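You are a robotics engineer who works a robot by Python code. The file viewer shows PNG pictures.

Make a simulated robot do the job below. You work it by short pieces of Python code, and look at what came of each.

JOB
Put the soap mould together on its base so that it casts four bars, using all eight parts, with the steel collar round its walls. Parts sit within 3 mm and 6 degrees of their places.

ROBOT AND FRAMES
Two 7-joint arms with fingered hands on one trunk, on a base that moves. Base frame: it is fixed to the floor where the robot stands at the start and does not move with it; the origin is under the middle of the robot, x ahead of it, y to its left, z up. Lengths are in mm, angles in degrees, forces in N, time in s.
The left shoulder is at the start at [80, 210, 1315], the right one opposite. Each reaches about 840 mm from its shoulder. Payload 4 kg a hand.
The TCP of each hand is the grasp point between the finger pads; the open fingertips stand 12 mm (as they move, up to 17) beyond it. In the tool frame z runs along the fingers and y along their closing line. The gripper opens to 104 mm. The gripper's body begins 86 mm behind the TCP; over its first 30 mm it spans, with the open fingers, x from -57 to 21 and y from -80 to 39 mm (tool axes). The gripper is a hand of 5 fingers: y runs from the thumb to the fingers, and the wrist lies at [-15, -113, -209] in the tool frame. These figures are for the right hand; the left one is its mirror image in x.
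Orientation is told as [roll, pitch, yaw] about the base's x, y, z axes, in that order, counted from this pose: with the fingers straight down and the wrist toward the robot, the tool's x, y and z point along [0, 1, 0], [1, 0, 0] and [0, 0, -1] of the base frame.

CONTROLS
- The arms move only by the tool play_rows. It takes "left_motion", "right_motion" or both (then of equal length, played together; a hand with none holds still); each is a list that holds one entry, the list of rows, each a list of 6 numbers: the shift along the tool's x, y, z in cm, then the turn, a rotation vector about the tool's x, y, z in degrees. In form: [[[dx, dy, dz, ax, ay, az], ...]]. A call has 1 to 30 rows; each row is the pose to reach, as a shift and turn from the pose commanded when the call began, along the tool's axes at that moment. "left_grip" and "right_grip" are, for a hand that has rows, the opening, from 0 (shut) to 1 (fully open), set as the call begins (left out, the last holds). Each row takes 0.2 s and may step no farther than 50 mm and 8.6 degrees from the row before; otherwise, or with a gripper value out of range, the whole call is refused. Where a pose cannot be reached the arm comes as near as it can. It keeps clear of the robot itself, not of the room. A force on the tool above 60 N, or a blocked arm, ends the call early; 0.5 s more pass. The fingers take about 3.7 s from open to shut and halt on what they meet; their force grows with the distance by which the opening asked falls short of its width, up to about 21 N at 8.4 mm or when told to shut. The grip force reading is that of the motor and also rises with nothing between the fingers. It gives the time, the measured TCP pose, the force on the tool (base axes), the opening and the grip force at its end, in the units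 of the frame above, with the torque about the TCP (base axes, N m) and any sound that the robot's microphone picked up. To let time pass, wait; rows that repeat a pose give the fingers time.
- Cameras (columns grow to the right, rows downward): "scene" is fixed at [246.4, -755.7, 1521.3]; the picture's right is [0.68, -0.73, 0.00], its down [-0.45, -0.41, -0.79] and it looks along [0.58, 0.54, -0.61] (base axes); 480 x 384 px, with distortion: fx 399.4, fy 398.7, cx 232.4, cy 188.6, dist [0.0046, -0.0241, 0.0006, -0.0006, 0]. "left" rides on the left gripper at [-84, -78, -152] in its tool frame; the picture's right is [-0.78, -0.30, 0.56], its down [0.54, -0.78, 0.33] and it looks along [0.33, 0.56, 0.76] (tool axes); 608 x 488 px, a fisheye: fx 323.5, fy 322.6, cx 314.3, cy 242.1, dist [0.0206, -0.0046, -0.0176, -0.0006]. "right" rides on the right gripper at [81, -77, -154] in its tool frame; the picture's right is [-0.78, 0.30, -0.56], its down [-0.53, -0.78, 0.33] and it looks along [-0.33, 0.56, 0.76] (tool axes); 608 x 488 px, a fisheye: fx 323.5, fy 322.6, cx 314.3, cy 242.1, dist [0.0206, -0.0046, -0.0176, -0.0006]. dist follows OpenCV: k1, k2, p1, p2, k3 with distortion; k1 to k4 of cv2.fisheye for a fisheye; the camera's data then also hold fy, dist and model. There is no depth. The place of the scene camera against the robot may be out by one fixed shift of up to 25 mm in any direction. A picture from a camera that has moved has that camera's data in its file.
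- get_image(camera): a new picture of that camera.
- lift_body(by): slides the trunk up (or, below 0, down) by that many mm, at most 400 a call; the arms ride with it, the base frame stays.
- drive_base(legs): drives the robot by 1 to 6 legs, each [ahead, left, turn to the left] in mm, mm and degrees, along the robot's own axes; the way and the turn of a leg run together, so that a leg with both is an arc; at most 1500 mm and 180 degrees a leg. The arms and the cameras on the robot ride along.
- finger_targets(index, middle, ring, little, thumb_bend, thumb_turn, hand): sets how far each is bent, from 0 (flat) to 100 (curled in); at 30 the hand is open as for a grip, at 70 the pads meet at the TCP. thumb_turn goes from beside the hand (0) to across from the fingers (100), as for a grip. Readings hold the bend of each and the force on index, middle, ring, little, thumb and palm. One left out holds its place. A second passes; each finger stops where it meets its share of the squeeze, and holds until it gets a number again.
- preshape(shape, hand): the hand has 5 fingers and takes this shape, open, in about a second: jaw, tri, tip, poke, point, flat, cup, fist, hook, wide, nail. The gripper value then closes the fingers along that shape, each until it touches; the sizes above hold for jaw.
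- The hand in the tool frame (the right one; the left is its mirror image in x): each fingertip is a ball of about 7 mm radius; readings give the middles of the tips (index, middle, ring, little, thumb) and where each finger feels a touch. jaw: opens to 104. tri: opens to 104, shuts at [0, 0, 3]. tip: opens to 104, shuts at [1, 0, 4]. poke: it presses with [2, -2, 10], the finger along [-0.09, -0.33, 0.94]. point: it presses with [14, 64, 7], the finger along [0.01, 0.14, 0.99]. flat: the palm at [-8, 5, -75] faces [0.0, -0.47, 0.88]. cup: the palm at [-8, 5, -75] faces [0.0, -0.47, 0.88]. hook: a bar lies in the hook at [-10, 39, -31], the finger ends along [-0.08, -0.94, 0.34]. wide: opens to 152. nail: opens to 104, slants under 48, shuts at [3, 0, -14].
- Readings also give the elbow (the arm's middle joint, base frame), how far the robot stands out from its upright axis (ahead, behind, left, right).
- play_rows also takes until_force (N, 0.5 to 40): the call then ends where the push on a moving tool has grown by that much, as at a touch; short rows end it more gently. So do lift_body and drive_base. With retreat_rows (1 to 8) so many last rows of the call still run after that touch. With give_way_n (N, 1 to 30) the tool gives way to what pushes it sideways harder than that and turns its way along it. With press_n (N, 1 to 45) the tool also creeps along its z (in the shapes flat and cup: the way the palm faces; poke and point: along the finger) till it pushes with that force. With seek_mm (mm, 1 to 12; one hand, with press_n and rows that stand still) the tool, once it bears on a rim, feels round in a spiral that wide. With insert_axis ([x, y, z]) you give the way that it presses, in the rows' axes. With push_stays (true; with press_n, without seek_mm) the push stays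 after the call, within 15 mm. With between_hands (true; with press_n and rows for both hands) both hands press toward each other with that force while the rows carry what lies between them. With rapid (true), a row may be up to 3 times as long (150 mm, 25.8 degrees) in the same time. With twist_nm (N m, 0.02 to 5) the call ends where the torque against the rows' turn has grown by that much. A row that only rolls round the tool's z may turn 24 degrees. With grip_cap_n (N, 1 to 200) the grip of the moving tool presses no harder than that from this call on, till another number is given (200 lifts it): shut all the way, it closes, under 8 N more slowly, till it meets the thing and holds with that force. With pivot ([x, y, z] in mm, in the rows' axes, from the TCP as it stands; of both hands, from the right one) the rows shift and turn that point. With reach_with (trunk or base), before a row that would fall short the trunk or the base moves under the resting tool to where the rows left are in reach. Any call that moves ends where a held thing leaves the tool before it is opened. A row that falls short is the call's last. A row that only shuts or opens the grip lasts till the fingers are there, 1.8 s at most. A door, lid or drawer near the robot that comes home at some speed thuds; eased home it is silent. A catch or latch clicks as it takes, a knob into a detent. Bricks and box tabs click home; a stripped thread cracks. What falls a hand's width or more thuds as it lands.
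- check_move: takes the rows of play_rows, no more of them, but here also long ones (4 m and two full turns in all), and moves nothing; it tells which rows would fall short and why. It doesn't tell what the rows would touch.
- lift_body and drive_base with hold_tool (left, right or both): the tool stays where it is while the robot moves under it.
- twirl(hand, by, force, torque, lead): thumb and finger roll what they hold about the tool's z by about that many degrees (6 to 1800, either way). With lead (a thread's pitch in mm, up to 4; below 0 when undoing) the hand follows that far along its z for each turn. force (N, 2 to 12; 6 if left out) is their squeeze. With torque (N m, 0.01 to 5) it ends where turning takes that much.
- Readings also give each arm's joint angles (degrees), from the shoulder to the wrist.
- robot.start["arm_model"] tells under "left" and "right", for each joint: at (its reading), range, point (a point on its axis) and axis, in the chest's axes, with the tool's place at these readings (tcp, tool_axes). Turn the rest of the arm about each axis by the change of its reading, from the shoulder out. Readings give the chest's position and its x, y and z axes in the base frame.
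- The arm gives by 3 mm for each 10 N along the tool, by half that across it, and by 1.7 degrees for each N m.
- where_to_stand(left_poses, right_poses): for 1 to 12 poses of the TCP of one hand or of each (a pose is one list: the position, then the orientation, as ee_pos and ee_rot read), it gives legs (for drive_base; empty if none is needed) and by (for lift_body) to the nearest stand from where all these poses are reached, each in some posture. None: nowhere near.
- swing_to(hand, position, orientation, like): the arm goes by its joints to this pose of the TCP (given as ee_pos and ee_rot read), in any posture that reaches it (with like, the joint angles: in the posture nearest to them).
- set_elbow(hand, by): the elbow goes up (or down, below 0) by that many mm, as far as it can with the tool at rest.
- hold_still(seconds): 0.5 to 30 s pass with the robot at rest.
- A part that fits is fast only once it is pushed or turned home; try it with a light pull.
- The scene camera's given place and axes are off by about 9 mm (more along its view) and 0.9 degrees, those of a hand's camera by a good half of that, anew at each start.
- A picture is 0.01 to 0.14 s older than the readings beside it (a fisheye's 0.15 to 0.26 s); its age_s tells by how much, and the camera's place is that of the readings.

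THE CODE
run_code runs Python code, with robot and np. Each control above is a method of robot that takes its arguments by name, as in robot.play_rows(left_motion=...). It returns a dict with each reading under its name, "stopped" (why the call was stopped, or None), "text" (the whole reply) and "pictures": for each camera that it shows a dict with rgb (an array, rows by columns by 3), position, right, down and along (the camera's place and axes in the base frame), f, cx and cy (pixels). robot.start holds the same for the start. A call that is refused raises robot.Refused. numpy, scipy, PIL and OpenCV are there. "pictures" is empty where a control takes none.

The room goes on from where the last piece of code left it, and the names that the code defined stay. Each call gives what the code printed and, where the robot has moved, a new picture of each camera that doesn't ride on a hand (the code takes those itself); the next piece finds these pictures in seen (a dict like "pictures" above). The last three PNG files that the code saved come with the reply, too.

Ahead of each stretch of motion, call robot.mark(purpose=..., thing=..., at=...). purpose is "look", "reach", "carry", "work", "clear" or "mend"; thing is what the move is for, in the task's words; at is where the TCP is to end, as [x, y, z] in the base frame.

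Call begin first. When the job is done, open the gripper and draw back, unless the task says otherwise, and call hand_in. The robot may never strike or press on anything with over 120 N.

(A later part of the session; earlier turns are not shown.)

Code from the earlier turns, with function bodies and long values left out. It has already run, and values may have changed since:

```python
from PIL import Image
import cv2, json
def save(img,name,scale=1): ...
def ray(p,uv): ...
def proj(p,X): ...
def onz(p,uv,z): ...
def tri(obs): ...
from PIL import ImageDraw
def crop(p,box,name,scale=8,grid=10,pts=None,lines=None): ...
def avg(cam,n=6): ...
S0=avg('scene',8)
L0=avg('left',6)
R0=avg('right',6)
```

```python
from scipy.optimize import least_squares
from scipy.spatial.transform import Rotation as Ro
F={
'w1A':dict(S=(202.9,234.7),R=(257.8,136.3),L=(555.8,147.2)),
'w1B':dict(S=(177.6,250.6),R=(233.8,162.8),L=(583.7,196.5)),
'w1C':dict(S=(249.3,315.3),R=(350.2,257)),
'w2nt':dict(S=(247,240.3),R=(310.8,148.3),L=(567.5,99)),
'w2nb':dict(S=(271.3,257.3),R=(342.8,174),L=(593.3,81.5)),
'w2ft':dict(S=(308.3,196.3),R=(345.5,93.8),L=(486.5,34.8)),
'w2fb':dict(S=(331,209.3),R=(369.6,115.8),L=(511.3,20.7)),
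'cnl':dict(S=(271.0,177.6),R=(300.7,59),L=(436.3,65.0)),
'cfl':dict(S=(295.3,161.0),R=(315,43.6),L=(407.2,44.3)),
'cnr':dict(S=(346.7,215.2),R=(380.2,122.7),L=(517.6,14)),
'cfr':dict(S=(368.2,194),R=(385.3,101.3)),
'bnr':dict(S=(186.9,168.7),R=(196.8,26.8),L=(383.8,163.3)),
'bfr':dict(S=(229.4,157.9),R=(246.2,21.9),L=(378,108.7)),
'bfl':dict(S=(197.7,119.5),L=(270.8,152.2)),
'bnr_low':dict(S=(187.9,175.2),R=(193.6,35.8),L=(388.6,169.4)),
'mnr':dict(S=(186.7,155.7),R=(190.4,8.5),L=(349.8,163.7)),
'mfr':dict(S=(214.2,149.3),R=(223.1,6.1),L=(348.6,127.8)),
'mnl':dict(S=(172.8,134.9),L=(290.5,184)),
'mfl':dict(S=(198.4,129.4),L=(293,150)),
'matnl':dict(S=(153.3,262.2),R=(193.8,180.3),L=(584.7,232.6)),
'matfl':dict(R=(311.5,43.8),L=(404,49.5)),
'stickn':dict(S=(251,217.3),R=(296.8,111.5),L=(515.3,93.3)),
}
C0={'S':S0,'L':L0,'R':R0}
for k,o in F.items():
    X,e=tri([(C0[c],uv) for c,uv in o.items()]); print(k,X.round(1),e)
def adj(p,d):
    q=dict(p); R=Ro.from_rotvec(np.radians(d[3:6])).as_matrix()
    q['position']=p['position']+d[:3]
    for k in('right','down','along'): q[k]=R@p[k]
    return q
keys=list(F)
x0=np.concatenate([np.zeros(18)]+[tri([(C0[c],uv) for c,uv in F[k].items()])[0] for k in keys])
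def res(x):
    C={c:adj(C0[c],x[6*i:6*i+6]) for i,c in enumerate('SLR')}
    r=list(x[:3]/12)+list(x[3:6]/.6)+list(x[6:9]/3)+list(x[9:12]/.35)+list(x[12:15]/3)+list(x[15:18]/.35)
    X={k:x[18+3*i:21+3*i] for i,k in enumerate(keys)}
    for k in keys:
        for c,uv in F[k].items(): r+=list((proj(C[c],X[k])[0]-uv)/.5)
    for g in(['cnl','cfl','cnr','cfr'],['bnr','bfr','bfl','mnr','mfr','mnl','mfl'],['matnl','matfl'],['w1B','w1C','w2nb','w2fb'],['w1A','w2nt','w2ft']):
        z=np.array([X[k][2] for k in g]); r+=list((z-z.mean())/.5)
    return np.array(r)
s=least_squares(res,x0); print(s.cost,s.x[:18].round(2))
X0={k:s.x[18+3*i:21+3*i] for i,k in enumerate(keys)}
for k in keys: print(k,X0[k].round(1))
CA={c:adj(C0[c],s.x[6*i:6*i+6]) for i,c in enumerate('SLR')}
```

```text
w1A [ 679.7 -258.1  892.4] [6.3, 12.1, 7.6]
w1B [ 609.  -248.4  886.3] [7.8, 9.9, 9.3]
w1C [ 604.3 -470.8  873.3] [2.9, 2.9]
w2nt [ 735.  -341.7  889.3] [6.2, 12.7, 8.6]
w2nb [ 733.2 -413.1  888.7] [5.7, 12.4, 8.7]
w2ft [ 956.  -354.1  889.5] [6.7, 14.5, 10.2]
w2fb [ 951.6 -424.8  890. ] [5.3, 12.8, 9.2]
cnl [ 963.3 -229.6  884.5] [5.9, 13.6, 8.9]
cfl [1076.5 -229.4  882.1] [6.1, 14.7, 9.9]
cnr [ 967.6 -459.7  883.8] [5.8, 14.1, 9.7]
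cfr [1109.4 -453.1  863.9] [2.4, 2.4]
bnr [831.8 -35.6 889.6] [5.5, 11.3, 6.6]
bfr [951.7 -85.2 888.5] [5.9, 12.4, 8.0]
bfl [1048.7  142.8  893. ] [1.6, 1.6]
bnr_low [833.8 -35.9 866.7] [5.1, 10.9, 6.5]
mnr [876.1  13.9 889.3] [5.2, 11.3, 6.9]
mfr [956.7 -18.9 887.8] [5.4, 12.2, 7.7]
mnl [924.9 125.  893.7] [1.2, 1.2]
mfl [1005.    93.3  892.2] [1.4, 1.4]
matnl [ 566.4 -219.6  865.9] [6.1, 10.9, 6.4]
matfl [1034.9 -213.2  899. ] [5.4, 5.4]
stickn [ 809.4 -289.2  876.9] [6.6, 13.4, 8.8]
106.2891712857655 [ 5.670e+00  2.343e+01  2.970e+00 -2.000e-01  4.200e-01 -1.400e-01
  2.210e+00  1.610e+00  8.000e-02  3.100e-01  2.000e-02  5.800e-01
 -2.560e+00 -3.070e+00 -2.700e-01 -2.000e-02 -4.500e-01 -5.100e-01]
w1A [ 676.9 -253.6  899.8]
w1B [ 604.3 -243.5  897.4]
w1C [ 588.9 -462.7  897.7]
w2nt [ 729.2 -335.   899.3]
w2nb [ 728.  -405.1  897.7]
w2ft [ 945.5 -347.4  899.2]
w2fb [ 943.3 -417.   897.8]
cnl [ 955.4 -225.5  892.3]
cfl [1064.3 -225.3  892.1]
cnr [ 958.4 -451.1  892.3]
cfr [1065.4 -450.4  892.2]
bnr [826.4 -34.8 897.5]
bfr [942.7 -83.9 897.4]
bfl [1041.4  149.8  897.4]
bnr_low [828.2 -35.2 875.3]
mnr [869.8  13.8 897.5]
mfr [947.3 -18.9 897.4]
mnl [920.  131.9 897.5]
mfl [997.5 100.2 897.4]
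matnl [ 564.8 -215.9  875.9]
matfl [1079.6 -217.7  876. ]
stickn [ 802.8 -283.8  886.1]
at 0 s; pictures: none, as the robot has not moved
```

```python
for k in keys:
    print(k,{c:(proj(CA[c],X0[k])[0]-uv).round(1).tolist() for c,uv in F[k].items()})
```

```text
w1A {'S': [0.7, -0.0], 'R': [1.0, 0.1], 'L': [-0.5, 1.5]}
w1B {'S': [-1.8, 0.4], 'R': [-3.1, 1.2], 'L': [0.3, -4.2]}
w1C {'S': [-0.0, 0.2], 'R': [-0.0, -0.1]}
w2nt {'S': [-0.2, -0.2], 'R': [0.8, -0.3], 'L': [0.0, 0.6]}
w2nb {'S': [0.4, -0.2], 'R': [0.2, -0.2], 'L': [0.1, 0.7]}
w2ft {'S': [-0.7, 0.3], 'R': [0.3, 0.1], 'L': [-0.2, -0.6]}
w2fb {'S': [0.4, 0.5], 'R': [-0.4, -0.7], 'L': [0.3, 0.1]}
cnl {'S': [0.3, -0.1], 'R': [0.0, 0.2], 'L': [-0.1, 0.3]}
cfl {'S': [-0.3, -0.2], 'R': [0.2, -0.1], 'L': [0.1, -0.1]}
cnr {'S': [0.2, -0.4], 'R': [-0.5, 0.2], 'L': [0.2, -0.1]}
cfr {'S': [0.0, -0.0], 'R': [-0.0, 0.0]}
bnr {'S': [0.1, 0.1], 'R': [0.3, 0.0], 'L': [-0.1, 0.3]}
bfr {'S': [-0.2, 0.2], 'R': [0.0, -0.1], 'L': [-0.1, -0.2]}
bfl {'S': [-0.1, -0.0], 'L': [0.0, -0.1]}
bnr_low {'S': [0.3, -0.1], 'R': [0.1, -0.2], 'L': [0.1, 0.3]}
mnr {'S': [0.1, 0.1], 'R': [0.2, -0.1], 'L': [-0.0, 0.2]}
mfr {'S': [-0.2, -0.0], 'R': [0.1, -0.2], 'L': [0.1, -0.0]}
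mnl {'S': [0.3, 0.2], 'L': [-0.1, 0.1]}
mfl {'S': [-0.1, -0.0], 'L': [0.0, -0.0]}
matnl {'S': [0.9, -0.7], 'R': [1.1, -0.3], 'L': [0.1, 1.7]}
matfl {'R': [-0.6, 0.4], 'L': [-0.1, -0.6]}
stickn {'S': [-0.3, 0.0], 'R': [0.5, 0.2], 'L': [-0.3, 0.2]}
at 0 s; pictures: none, as the robot has not moved
```

```python
del F['w1B']['L']
s=least_squares(res,x0); print(s.cost,s.x[:18].round(2))
X0={k:s.x[18+3*i:21+3*i] for i,k in enumerate(keys)}
np.set_printoptions(suppress=True,linewidth=160)
for k in keys: print(k,X0[k].round(1))
CA={c:adj(C0[c],s.x[6*i:6*i+6]) for i,c in enumerate('SLR')}
D=lambda a,b:round(float(np.linalg.norm(X0[a]-X0[b])),1)
print('wall h',D('w1A','w1B'),D('w2nt','w2nb'),D('w2ft','w2fb'),'len',D('w1B','w1C'),D('w2nt','w2ft'),D('w2nb','w2fb'))
print('collar',D('cnl','cfl'),D('cnl','cnr'))
print('base',D('bnr','bfr'),D('bfr','bfl'),'mort',D('mnr','mfr'),D('mnl','mfl'),D('mnr','mnl'),D('mfr','mfl'))
zm=X0['matnl'][2]
S=CA['S']
def vert(p,uvb,uvt,z):
    B=onz(p,uvb,z)[0]
    f=lambda h:proj(p,B+[0,0,h[0]])[0]-uvt
    r=least_squares(f,[50.]);return B.round(1),r.x.round(1),r.fun.round(1)
print('div1 L',vert(S,(331.3,291),(336,267.5),zm),'R',vert(S,(367.8,313.6),(375,290.7),zm))
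print('div2 R',vert(S,(386.3,288.5),(393.8,266.7),zm))
print('div3 R',vert(S,(402.3,268),(410.8,245.5),zm))
print('end1',vert(S,(292.3,350.7),(295.8,328),zm),vert(S,(287.3,347.5),(290.3,324.5),zm))
print('end2',vert(S,(327.6,377.8),(333.2,355.6),zm),vert(S,(321.6,374),(327.4,351.4),zm))
# top view
def topview(p,z,xr,yr,sc,name=None):
    xs=np.arange(xr[1],xr[0],-1/sc);ys=np.arange(yr[1],yr[0],-1/sc)
    G=np.stack(np.meshgrid(xs,ys,indexing='ij'),-1).reshape(-1,2)
    uv=proj(p,np.c_[G,np.full(len(G),z)]).reshape(len(xs),len(ys),2).astype(np.float32)
    im=cv2.remap(p['rgb'],uv[...,0],uv[...,1],cv2.INTER_CUBIC)
    im=Image.fromarray(im);d=ImageDraw.Draw(im)
    st=50 if sc<3 else (20 if sc<6 else 10)
    for x in range(int(xr[0]//st+1)*st,int(xr[1]),st):
        d.text((2,(xr[1]-x)*sc-5),str(x),fill=(255,255,0))
        for y in range(int(yr[0]//st+1)*st,int(yr[1]),st):
            X,Y=(yr[1]-y)*sc,(xr[1]-x)*sc; d.ellipse([X-1,Y-1,X+1,Y+1],fill=(0,255,255))
    for y in range(int(yr[0]//st+1)*st,int(yr[1]),st): d.text(((yr[1]-y)*sc-8,2),str(y),fill=(255,255,0))
    if name: im.save(name)
    return im
topview(S,zm,(480,1160),(-780,320),1.3,'a.png');
```

```text
17.614576328062967 [ 7.93 24.86 -6.69 -0.    0.23 -0.16  0.44  4.29 -0.4   0.21 -0.06  0.26
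 -0.93 -5.85  0.82  0.05 -0.23 -0.39]
w1A [ 676.1 -254.4  899.5]
w1B [ 607.7 -248.   899.2]
w1C [ 588.3 -463.3  899.3]
w2nt [ 727.8 -335.9  899.1]
w2nb [ 725.4 -405.3  899.1]
w2ft [ 943.4 -348.1  899.1]
w2fb [ 939.3 -417.1  899.2]
cnl [ 953.4 -226.5  892.7]
cfl [1061.7 -226.3  892.5]
cnr [ 955.1 -451.1  892.8]
cfr [1061.4 -449.9  892.6]
bnr [827.4 -35.1 895.8]
bfr [943.5 -84.6 895.7]
bfl [1043.3  149.6  895.7]
bnr_low [829.4 -35.3 873.2]
mnr [871.   13.7 895.7]
mfr [948.4 -19.4 895.6]
mnl [921.7 132.  895.8]
mfl [999.2 100.  895.7]
matnl [ 564.7 -216.5  874.4]
matfl [1079.8 -219.1  874.6]
stickn [ 801.6 -284.7  885.8]
wall h 68.7 69.5 69.1 len 216.2 215.9 214.3
collar 108.3 224.6
base 126.2 254.6 mort 84.2 83.9 128.8 129.7
div1 L (array([ 753.2, -535.1,  874.4]), array([68.5]), array([0.8, 0.2])) R (array([ 754. , -613. ,  874.4]), array([66.8]), array([0.6, 0.2]))
div2 R (array([ 831.9, -612.4,  874.4]), array([63.9]), array([0.4, 0.1]))
div3 R (array([ 904.3, -613.1,  874.4]), array([66.6]), array([0.1, 0. ]))
end1 (array([ 598.2, -552.8,  874.4]), array([67.4]), array([0.2, 0. ])) (array([ 597.3, -542.9,  874.4]), array([68.1]), array([0.4, 0.1]))
end2 (array([ 598.2, -623.1,  874.4]), array([66.9]), array([0.7, 0.2])) (array([ 597.1, -612.4,  874.4]), array([68.2]), array([0.2, 0.1]))
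at 0 s; pictures: a.png
```

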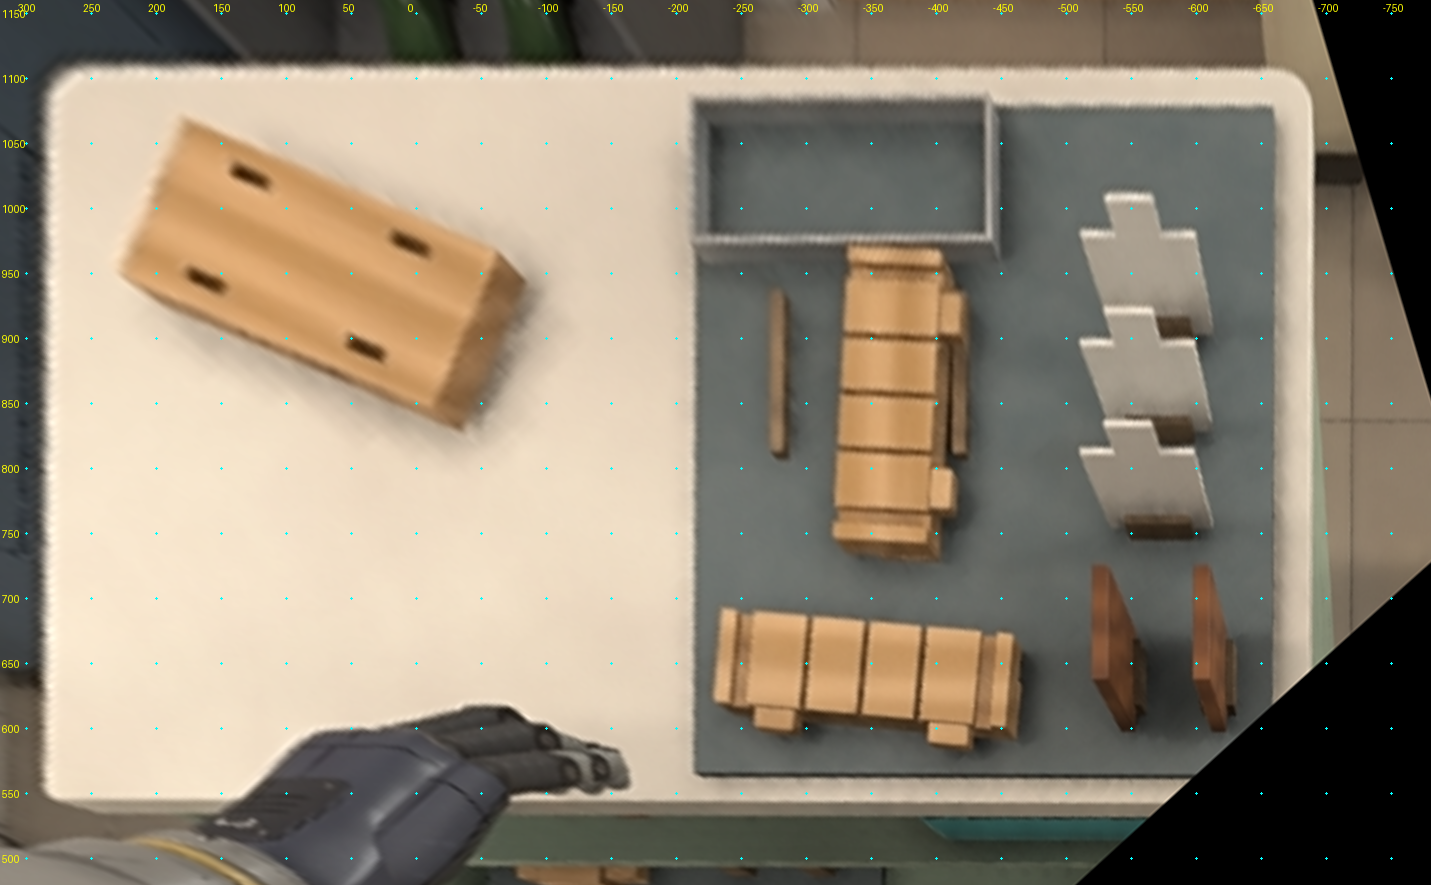

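```python
crop(R0,(0,290,130,488),'a.png',5)
crop(L0,(460,390,608,488),'b.png',7)
crop(R0,(0,50,360,380),'c.png',3,grid=20)
```

```text
at 0 s; pictures: a.png, b.png, c.png
```

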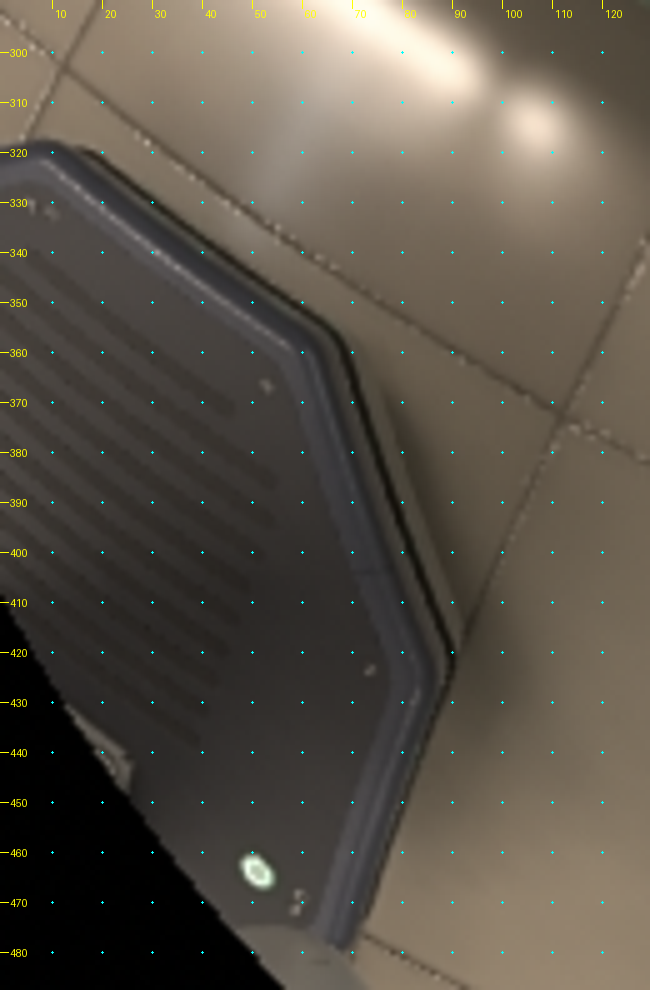

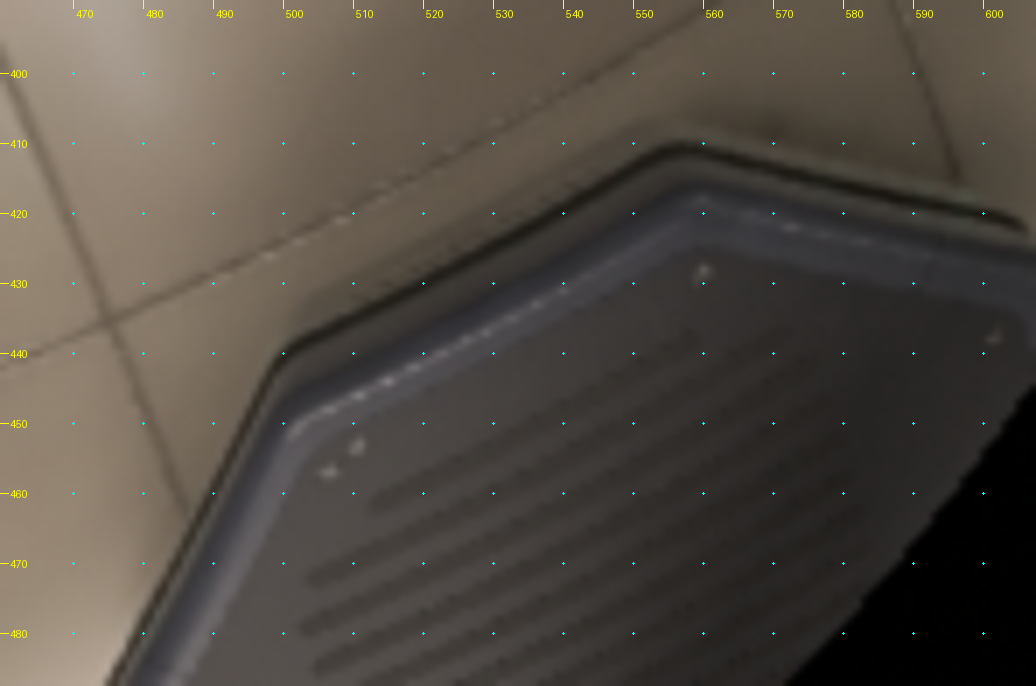

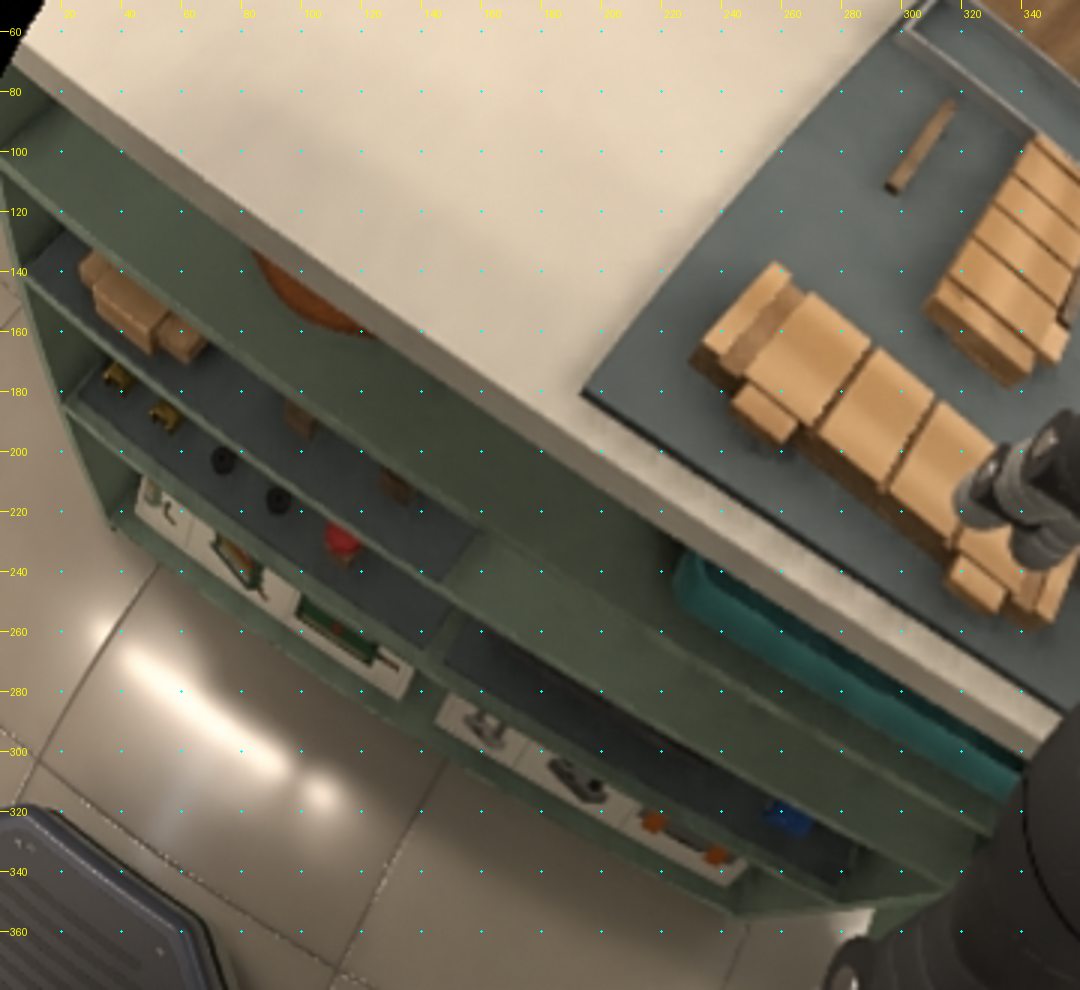

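```python
print(tri([(CA['R'],(67,356)),(CA['L'],(556.5,410))]))
print(onz(CA['R'],[(38,227),(140,297),(247,356)],0).round(0))
print(onz(CA['R'],[(10,62),(190,186),(350,300)],873).round(0))
R00=np.array([[0,1,0],[1,0,0],[0,0,-1.]]).T
def rpy2R(rpy): return Ro.from_euler('xyz',rpy,degrees=True).as_matrix()@R00
def R2rpy(R): return Ro.from_matrix(R@R00.T).as_euler('xyz',degrees=True)
def T(p,R):
    M=np.eye(4);M[:3,:3]=R;M[:3,3]=p;return M
def rot(ax,deg):
    ax=np.array(ax,float);return Ro.from_rotvec(ax/np.linalg.norm(ax)*np.radians(deg)).as_matrix()
AM=robot.start['arm_model']
def _rod(a,t):
    K=np.array([[0,-a[2],a[1]],[a[2],0,-a[0]],[-a[1],a[0],0]]);return np.eye(3)+np.sin(t)*K+(1-np.cos(t))*K@K
ARM={h:dict(at=np.array(AM[h]['at']),rng=np.array(AM[h]['range']),pt=np.array(AM[h]['point']),ax=np.array(AM[h]['axis'])/np.linalg.norm(AM[h]['axis'],axis=1,keepdims=True),tcp=np.array(AM[h]['tcp']),Rt=Ro.from_matrix(np.array(AM[h]['tool_axes']).T).as_matrix()) for h in AM}
def fk(h,q):
    A=ARM[h];R=np.eye(3);t=np.zeros(3);pts=[];axs=[]
    for i in range(7):
        pts.append(R@A['pt'][i]+t);axs.append(R@A['ax'][i])
        Ri=_rod(A['ax'][i],np.radians(q[i]-A['at'][i]))
        t=t+R@(A['pt'][i]-Ri@A['pt'][i]);R=R@Ri
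    return R@A['tcp']+t,R@A['Rt'],np.array(pts),np.array(axs)
def ik(h,M,q0,it=60,cen=.15):
    A=ARM[h];q=np.array(q0,float);lo,hi=A['rng'].T;mid=(lo+hi)/2;half=(hi-lo)/2
    for k in range(it):
        p,R,pts,axs=fk(h,q)
        e=np.r_[(M[:3,3]-p)/300,Ro.from_matrix(M[:3,:3]@R.T).as_rotvec()]
        J=np.r_[np.cross(axs,p-pts).T/300,axs.T]
        Jp=J.T@np.linalg.inv(J@J.T+1e-3*np.eye(6))
        dq=np.degrees(Jp@e)
        if k<it-8: dq+=(np.eye(7)-Jp@J)@(-((q-mid)/half)**5*60*cen)
        m=np.abs(dq).max()
        if m>20:dq*=20/m
        q=np.clip(q+dq,lo,hi)
    p,R,pts,axs=fk(h,q)
    err=np.linalg.norm(M[:3,3]-p)+3*np.degrees(Ro.from_matrix(M[:3,:3]@R.T).magnitude())
    return q,err,np.minimum(q-lo,hi-q).min(),pts
def chest(st): return T([st[0],st[1],st[3]],rot([0,0,1],st[2]))
yb=-23.1
bc=np.array([935.2,56.8,895.7]); bn=rot([0,0,1],yb)@[1,0,0]; bu=rot([0,0,1],yb)@[0,1,0]
def Pz(p,yaw,ty=0,tx=0): return T(p,rpy2R([0,0,yaw])@rot([0,1,0],ty)@rot([1,0,0],tx))
poses={
'w1':('right',Pz([630,-390,892],-5)),'w2':('right',Pz([870,-378,892],87)),
'e1':('right',Pz([636,-548,930],90)),'e2':('right',Pz([636,-618,930],90)),
'd1':('right',Pz([755,-574,955],0)),'d3':('right',Pz([905,-574,955],0)),
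'col':('right',Pz([1007,-338,885],0)),'colP':('right',Pz(bc+[0,0,50],yb)),
'eL':('right',Pz(bc+bu*90+[0,0,60],yb+90)),'eR':('right',Pz(bc-bu*90+[0,0,60],yb+90)),
'eLup':('right',Pz(bc+bu*90+[0,0,140],yb+90)),
'wf':('left',Pz(bc+bn*42+[0,0,55],yb)),'wn':('left',Pz(bc-bn*42+[0,0,55],yb)),
}
for st in ([250,-100,0,1250],[250,-100,15,1250],[250,-150,22,1250],[250,-50,0,1200]):
    print(st)
    for k,(h,M) in poses.items():
        q,err,mg,pts=ik(h,np.linalg.inv(chest(st))@M,ARM[h]['at'])
        print('  ',k,round(err,1),round(mg),q.round(0),(chest(st)@np.r_[pts[3],1])[:3].round(0))
pl=lambda M:[*map(float,M[:3,3]),*map(float,R2rpy(M[:3,:3]))]
print(robot.where_to_stand(left_poses=[pl(M) for h,M in poses.values() if h=='left'],right_poses=[pl(M) for h,M in poses.values() if h=='right'])['text'])
```

```text
(array([ 255.45962669, -108.2431385 ,  198.04053858]), [4.0, 4.0])
[[ 570.  279.    0.]
 [ 573. -215.    0.]
 [ 570. -696.    0.]]
[[ 551.  170.  873.]
 [ 555. -217.  873.]
 [ 540. -501.  873.]]
[250, -100, 0, 1250]
   w1 0.0 25 [ 22.  -7.   3. 122.  12. -80. -18.] [ 276. -288.  955.]
   w2 22.7 0 [  18.   76.  -12.    2.   47.  -87. -111.] [ 597. -403. 1158.]
   e1 0.0 16 [  79.   69.  -81.   63.  102.  -99. -105.] [ 360. -586. 1139.]
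   e2 0.0 9 [  73.   71.  -74.   43.   97. -106. -119.] [ 389. -585. 1148.]
   d1 0.0 26 [ 43.  38.  -2.  81.  25. -89. -35.] [ 449. -425. 1002.]
   d3 0.0 38 [ 30.  61.   2.  40.  18. -70. -33.] [ 545. -436. 1087.]
   col 0.0 13 [  5.  67.  -5.  15.   8. -45.  -5.] [ 594. -335. 1115.]
   colP 297.7 0 [-43.  94. -18.   2. -19. -55.  76.] [ 552. -110. 1254.]
   eL 498.0 0 [-33. 105.  -8.   2.  44. -38. -62.] [ 576. -151. 1309.]
   eR 0.0 24 [-14.  69. -18.  26.  44. -69. -50.] [ 594. -250. 1125.]
   eLup 342.6 0 [-32. 106. -11.   2.  38. -50. -51.] [ 579. -158. 1313.]
   wf 0.0 35 [  2.  62. -11.  37.  22. -64. -21.] [ 583.  125. 1094.]
   wn 0.0 38 [ 11.  47. -15.  66.  23. -77. -18.] [ 528.  154. 1030.]
[250, -100, 15, 1250]
   w1 0.0 20 [ 33. -14.  18. 127.  22. -80. -27.] [ 292. -247.  964.]
   w2 0.0 18 [  46.   60.  -28.   33.   61.  -97. -100.] [ 588. -419. 1084.]
   e1 0.0 4 [ 103.   68.  -81.   66.  100. -103. -109.] [ 368. -559. 1134.]
   e2 0.0 6 [  96.   71.  -75.   46.   96. -109. -123.] [ 402. -564. 1147.]
   d1 0.0 19 [ 58.  35.   9.  85.  23. -96. -44.] [ 496. -388.  995.]
   d3 0.0 38 [ 47.  55.  10.  52.  15. -77. -40.] [ 578. -403. 1062.]
   col 0.0 41 [ 22.  52.   2.  43.   4. -58. -10.] [ 600. -308. 1049.]
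   colP 0.0 15 [-23.  72. -10.  17. -25. -74.  69.] [ 600. -112. 1140.]
   eL 162.8 0 [-15.  90.  -8.   2.  37. -51. -51.] [ 640. -136. 1230.]
   eR 0.0 37 [  7.  55. -20.  53.  42. -78. -42.] [ 613. -257. 1064.]
   eLup 91.8 0 [-14.  94. -10.   2.  34. -60. -44.] [ 642. -137. 1251.]
   wf 160.1 0 [-19.  87. -11.   2.  30. -42. -32.] [ 568.  106. 1218.]
   wn 0.0 44 [ -8.  58. -17.  46.  26. -68. -19.] [ 511.  161. 1075.]
[250, -150, 22, 1250]
   w1 0.0 15 [ 34. -24.  17. 132.  20. -74. -20.] [ 264. -280.  984.]
   w2 0.0 17 [ 56.  53. -34.  48.  64. -98. -92.] [ 584. -453. 1057.]
   e1 38.6 0 [ 107.   52.  -62.   78.   82. -115. -103.] [ 402. -545. 1057.]
   e2 30.7 0 [ 107.   65.  -71.   60.   92. -111. -116.] [ 404. -584. 1117.]
   d1 0.0 16 [ 61.  30.  13.  95.  22. -99. -43.] [ 506. -394.  980.]
   d3 0.0 33 [ 50.  48.  13.  65.  13. -82. -38.] [ 588. -409. 1036.]
   col 0.0 51 [ 24.  46.   4.  53.   1. -62.  -7.] [ 602. -322. 1028.]
   colP 0.0 9 [-21.  75.  -8.  11. -27. -73.  74.] [ 611. -124. 1155.]
   eL 224.4 0 [-11.  92.  -6.   2.  35. -46. -50.] [ 652. -152. 1243.]
   eR 0.0 37 [ 10.  53. -18.  56.  38. -78. -38.] [ 625. -273. 1056.]
   eLup 147.7 0 [-11.  96.  -8.   2.  32. -56. -43.] [ 652. -153. 1265.]
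   wf 318.6 0 [-22.  95.  -6.   2.  32. -38. -42.] [ 543.   78. 1259.]
   wn 0.0 30 [-12.  65. -16.  32.  31. -63. -28.] [ 502.  126. 1108.]
[250, -50, 0, 1200]
   w1 0.0 20 [ 32.   6.   4. 123.  18. -95. -24.] [ 336. -263.  900.]
   w2 95.2 0 [  22.   85.  -12.    2.   47.  -91. -115.] [ 601. -374. 1155.]
   e1 0.0 10 [  77.   78.  -81.   52.  109. -105. -111.] [ 372. -549. 1136.]
   e2 0.0 1 [  67.   79.  -67.   26.   93. -114. -128.] [ 422. -536. 1135.]
   d1 0.0 22 [ 50.  49.  -6.  73.  29. -93. -36.] [ 463. -423.  988.]
   d3 0.0 27 [ 35.  72.   4.  29.  19. -71. -38.] [ 557. -416. 1089.]
   col 0.0 18 [ 10.  70.  -3.  20.  10. -53. -11.] [ 597. -308. 1077.]
   colP 18.4 0 [-35.  86. -15.   2. -18. -69.  65.] [ 574.  -93. 1160.]
   eL 333.8 0 [-28. 103. -10.   2.  41. -50. -57.] [ 591. -123. 1247.]
   eR 0.0 35 [ -6.  69. -21.  37.  47. -78. -48.] [ 600. -236. 1076.]
   eLup 180.4 0 [-26. 103. -11.   2.  37. -63. -48.] [ 595. -132. 1249.]
   wf 0.0 36 [ -3.  67. -12.  38.  20. -69. -13.] [ 595.  153. 1065.]
   wn 0.0 33 [  6.  52. -17.  68.  22. -82. -10.] [ 550.  190. 1001.]
legs: None
by: None
at 0 s; pictures: scene
```

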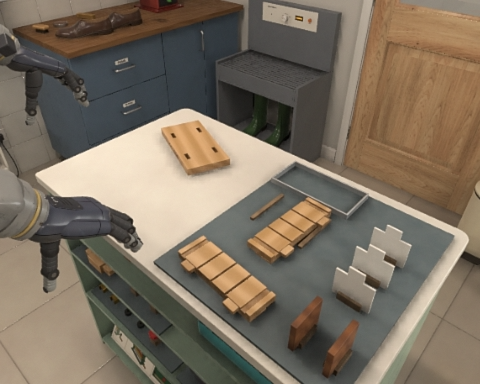

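```python
def planeview(p,M,ar,br,sc,name=None,st=10):
    # view of plane z=0 of frame M; a (M x) to right, b (M y) up
    a=np.arange(ar[0],ar[1],1/sc);b=np.arange(br[1],br[0],-1/sc)
    B,A=np.meshgrid(b,a,indexing='ij')
    G=A.reshape(-1,1)*M[:3,0]+B.reshape(-1,1)*M[:3,1]+M[:3,3]
    uv=proj(p,G).reshape(len(b),len(a),2).astype(np.float32)
    im=Image.fromarray(cv2.remap(p['rgb'],uv[...,0],uv[...,1],cv2.INTER_CUBIC));d=ImageDraw.Draw(im)
    for x in range(int(ar[0]//st+1)*st,int(ar[1]),st):
        d.text(((x-ar[0])*sc-6,2),str(x),fill=(255,255,0))
        for y in range(int(br[0]//st+1)*st,int(br[1]),st):
            X,Y=(x-ar[0])*sc,(br[1]-y)*sc; d.ellipse([X-1,Y-1,X+1,Y+1],fill=(0,255,255))
    for y in range(int(br[0]//st+1)*st,int(br[1]),st): d.text((2,(br[1]-y)*sc-5),str(y),fill=(255,255,0))
    if name: im.save(name)
    return im
def stack(ims,name,horiz=False):
    if horiz:
        W=sum(i.width for i in ims);H=max(i.height for i in ims)
    else:
        W=max(i.width for i in ims);H=sum(i.height for i in ims)
    o=Image.new('RGB',(W,H));k=0
    for i in ims:
        o.paste(i,(k,0) if horiz else (0,k));k+=i.width if horiz else i.height
    o.save(name)
M1=T((X0['w1B']+X0['w1C'])/2,rot([0,0,1],-95.2))
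M2=T((X0['w2nb']+X0['w2fb'])/2,rot([0,0,1],-3.2))
stack([planeview(S,M1,(-120,120),(-30,85),5.5),planeview(CA['R'],M1,(-120,120),(-40,85),5.5)],'a.png')
stack([planeview(S,M2,(-130,120),(-40,85),5),planeview(CA['L'],M2,(-130,120),(-30,95),5)],'b.png')
Md=T([754,-574,876],np.array([[0,-1,0],[0,0,1],[-1,0,0]]).T)
Me=T([636,-553,876],np.array([[1,0,0],[0,0,1],[0,-1,0]]).T)
stack([planeview(S,Md,(-55,55),(-15,100),6),planeview(S,Me,(-55,55),(-25,100),6)],'c.png',True)
```

```text
at 0 s; pictures: a.png, b.png, c.png
```

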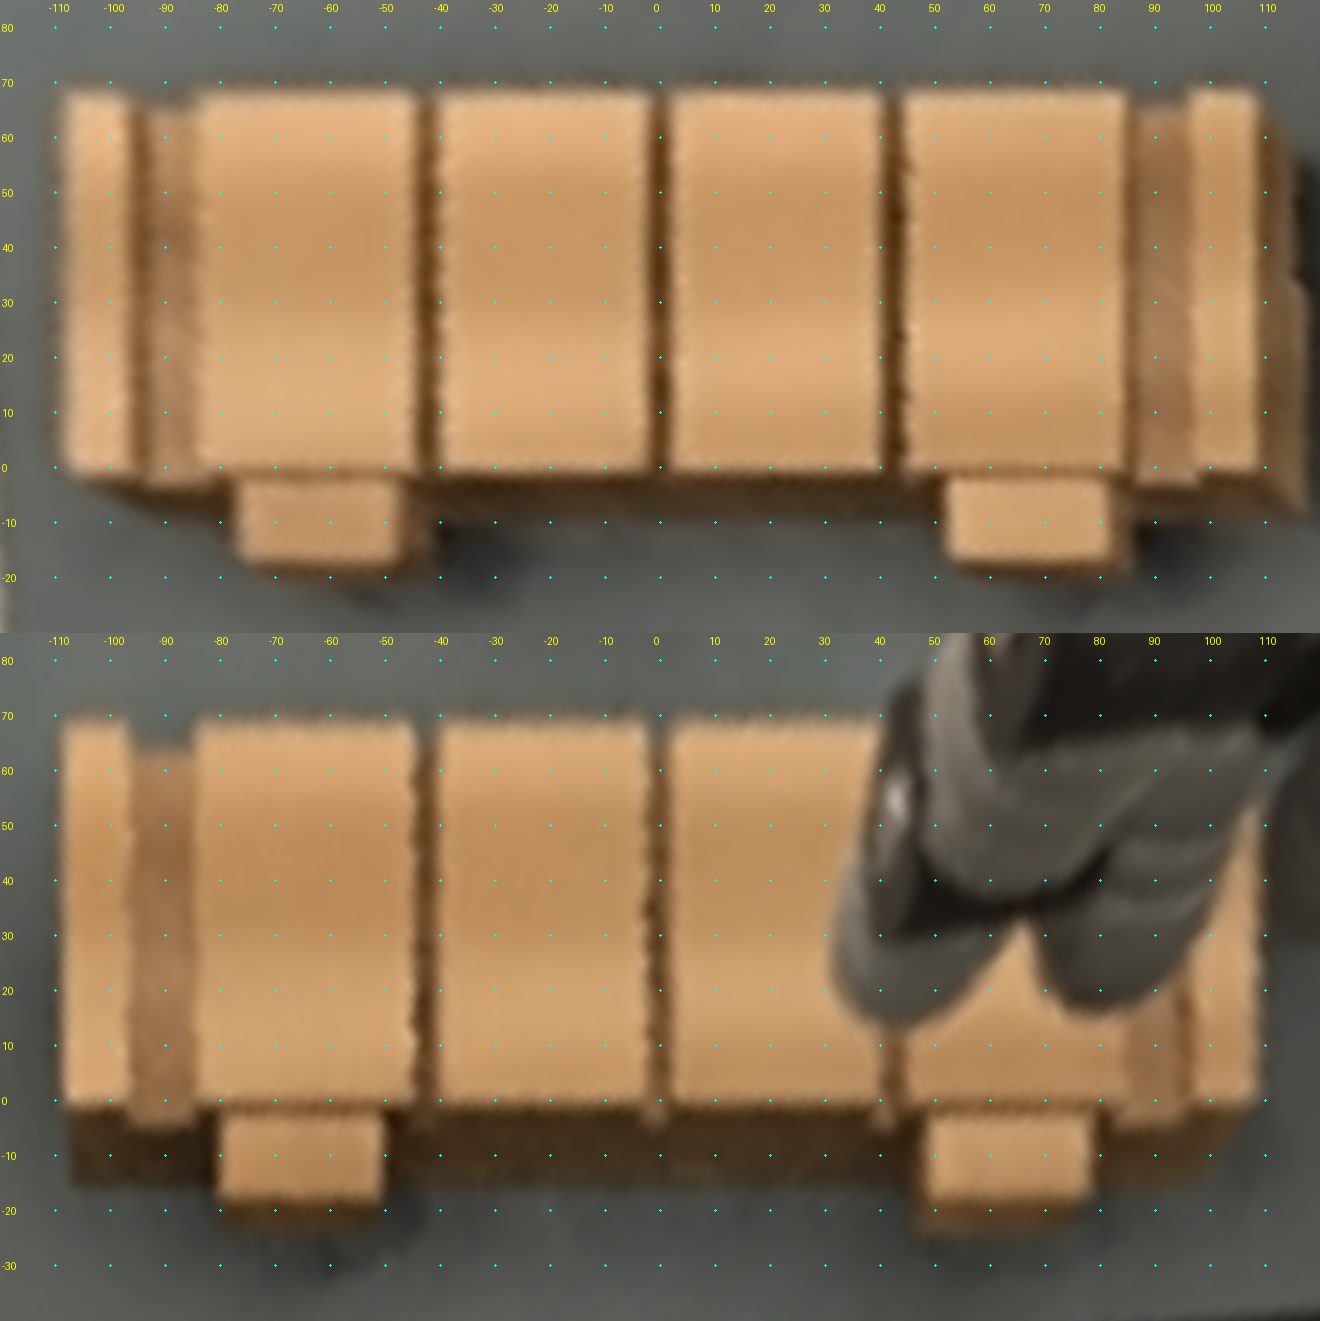

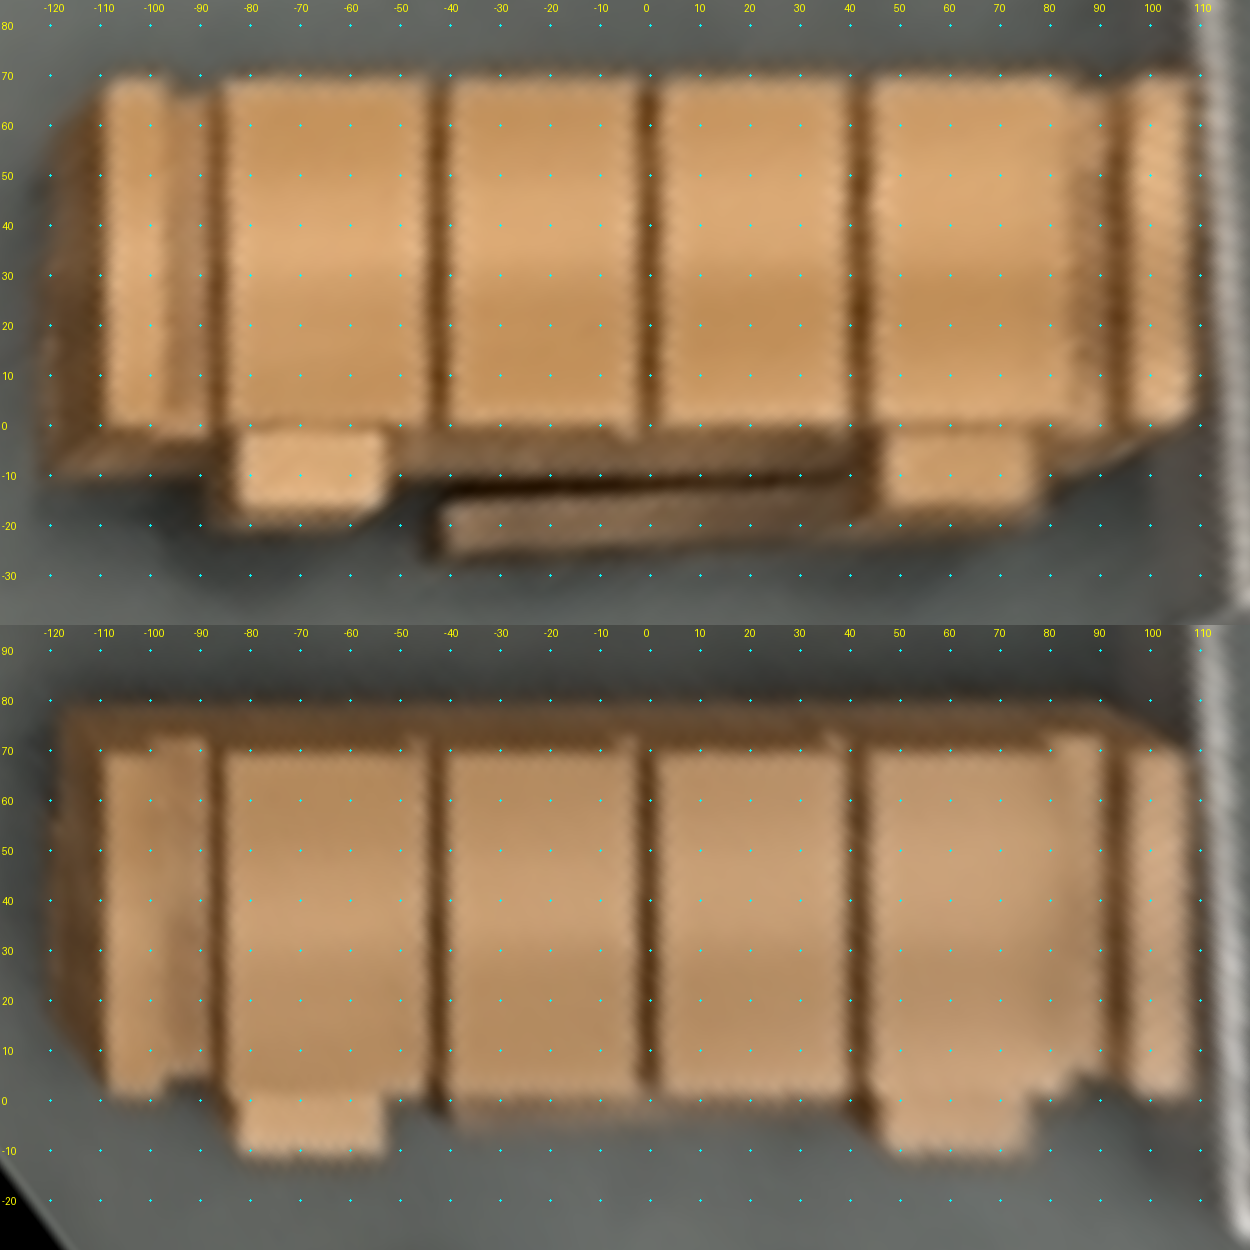

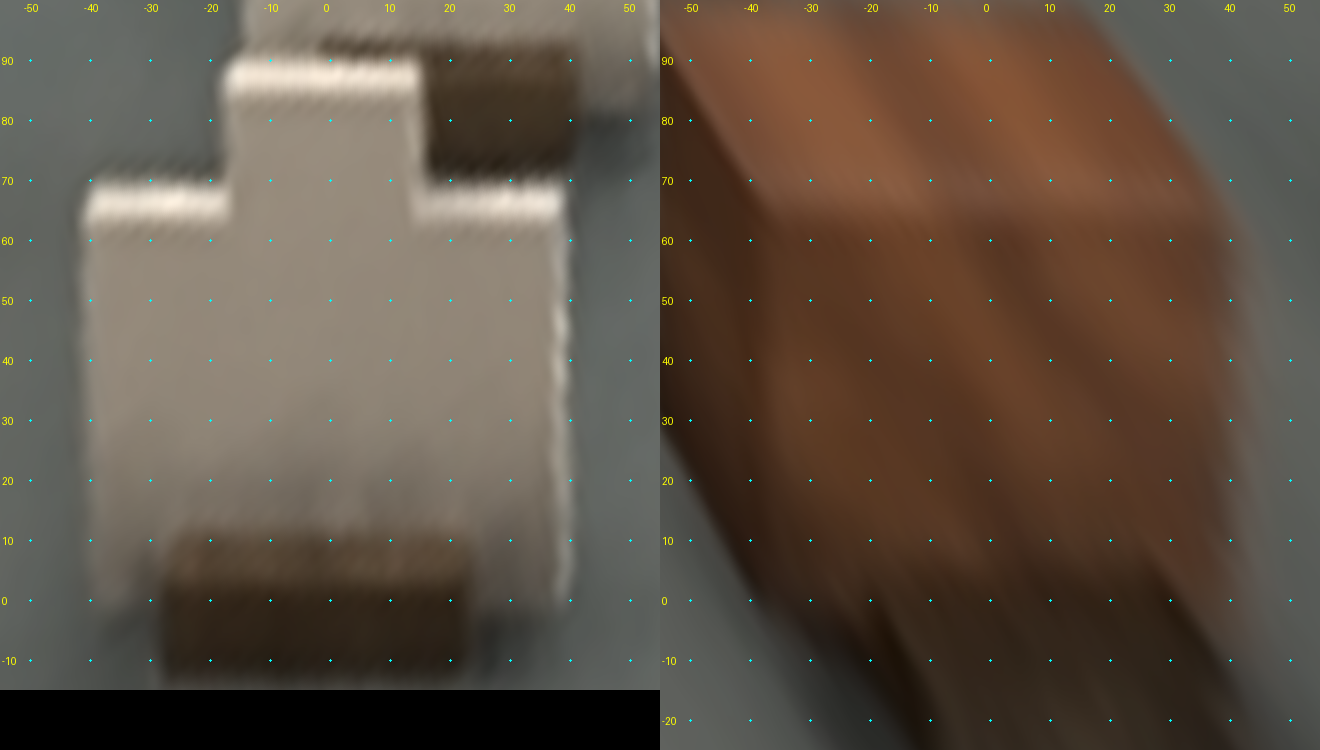

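```python
# wall frame: x=u, y=h(up), z=n (inner face at z=0), origin at middle of bottom edge
W1=T((X0['w1B']+X0['w1C'])/2,rot([0,0,1],-95.2)); W2=T((X0['w2nb']+X0['w2fb'])/2,rot([0,0,1],-3.2))
def axes(y,z):
    y=np.array(y,float);z=np.array(z,float);return np.array([np.cross(y,z),y,z]).T
GR1=T([35,35,-1],axes([0,1,0],[0,0,-1]))      # right tool in wall frame
GL1=T([-12,54,-7],axes([0,0,-1],[0,-1,0]))
GR2=T([-55,27.5,-1],axes([0,1,0],[0,0,-1]))
GL2=T([32,54,-7],axes([0,0,1],[0,-1,0]))
WF=T(bc+bn*35,axes([0,0,1],-bn)); WN=T(bc-bn*35,axes([0,0,1],bn))
inv=np.linalg.inv
up=lambda M,d:T(M[:3,3]+[0,0,d],M[:3,:3])
PA=[('right',W1@GR1),('right',W2@GR2),('left',WF@GL1),('left',up(WF@GL1,60)),('left',WN@GL2),('left',up(WN@GL2,60))]
import itertools,time
def score(st,PP):
    m=[]
    for h,M in PP:
        q,err,mg,pts=ik(h,inv(chest(st))@M,ARM[h]['at'],it=30)
        m.append(mg if err<1 else -1)
        if err>=1: break
    return min(m),np.round(m)
t=time.time();out=[]
for y,hd,z in itertools.product([-200,-160,-120,-80],[-10,0,10],[1200,1260,1315]):
    out.append((*score([245,y,hd,z],PA),(y,hd,z)))
for o in sorted(out,key=lambda o:-o[0])[:8]:print(o)
PB=[poses[k] for k in('e2','eL','eLup','colP','col','e1','d1','d3','eR')]
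out=[]
for y,hd,z in itertools.product([-160,-120,-80,-40,0],[10,20,30,40],[1200,1260,1315]):
    out.append((*score([255,y,hd,z],PB),(y,hd,z)))
for o in sorted(out,key=lambda o:(-o[0],-len(o[1])))[:8]:print(o)
print(time.time()-t)
```

```text
(np.float64(27.803884063825407), array([37., 28., 34., 41., 42., 34.]), (-200, -10, 1315))
(np.float64(25.909596439245874), array([37., 26., 38., 44., 42., 34.]), (-160, -10, 1315))
(np.float64(24.56491174390284), array([38., 25., 40., 45., 43., 35.]), (-120, -10, 1315))
(np.float64(22.09341040508488), array([30., 22., 40., 38., 34., 27.]), (-200, -10, 1260))
(np.float64(21.861183270490237), array([40., 22., 40., 46., 44., 35.]), (-80, -10, 1315))
(np.float64(20.133078073505217), array([30., 20., 44., 38., 35., 27.]), (-160, -10, 1260))
(np.float64(19.019029265705214), array([33., 19., 21., 29., 49., 40.]), (-120, 0, 1315))
(np.float64(18.913959662610104), array([31., 21., 19., 28., 48., 40.]), (-160, 0, 1315))
(-1, array([ 2., -1.]), (-160, 10, 1200))
(-1, array([ 0., -1.]), (-120, 10, 1200))
(-1, array([ 0., -1.]), (-80, 10, 1315))
(-1, array([-1]), (-160, 10, 1260))
(-1, array([-1]), (-160, 10, 1315))
(-1, array([-1]), (-160, 20, 1200))
(-1, array([-1]), (-160, 20, 1260))
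(-1, array([-1]), (-160, 20, 1315))
1.7984051704406738
at 0 s; pictures: none, as the robot has not moved
```

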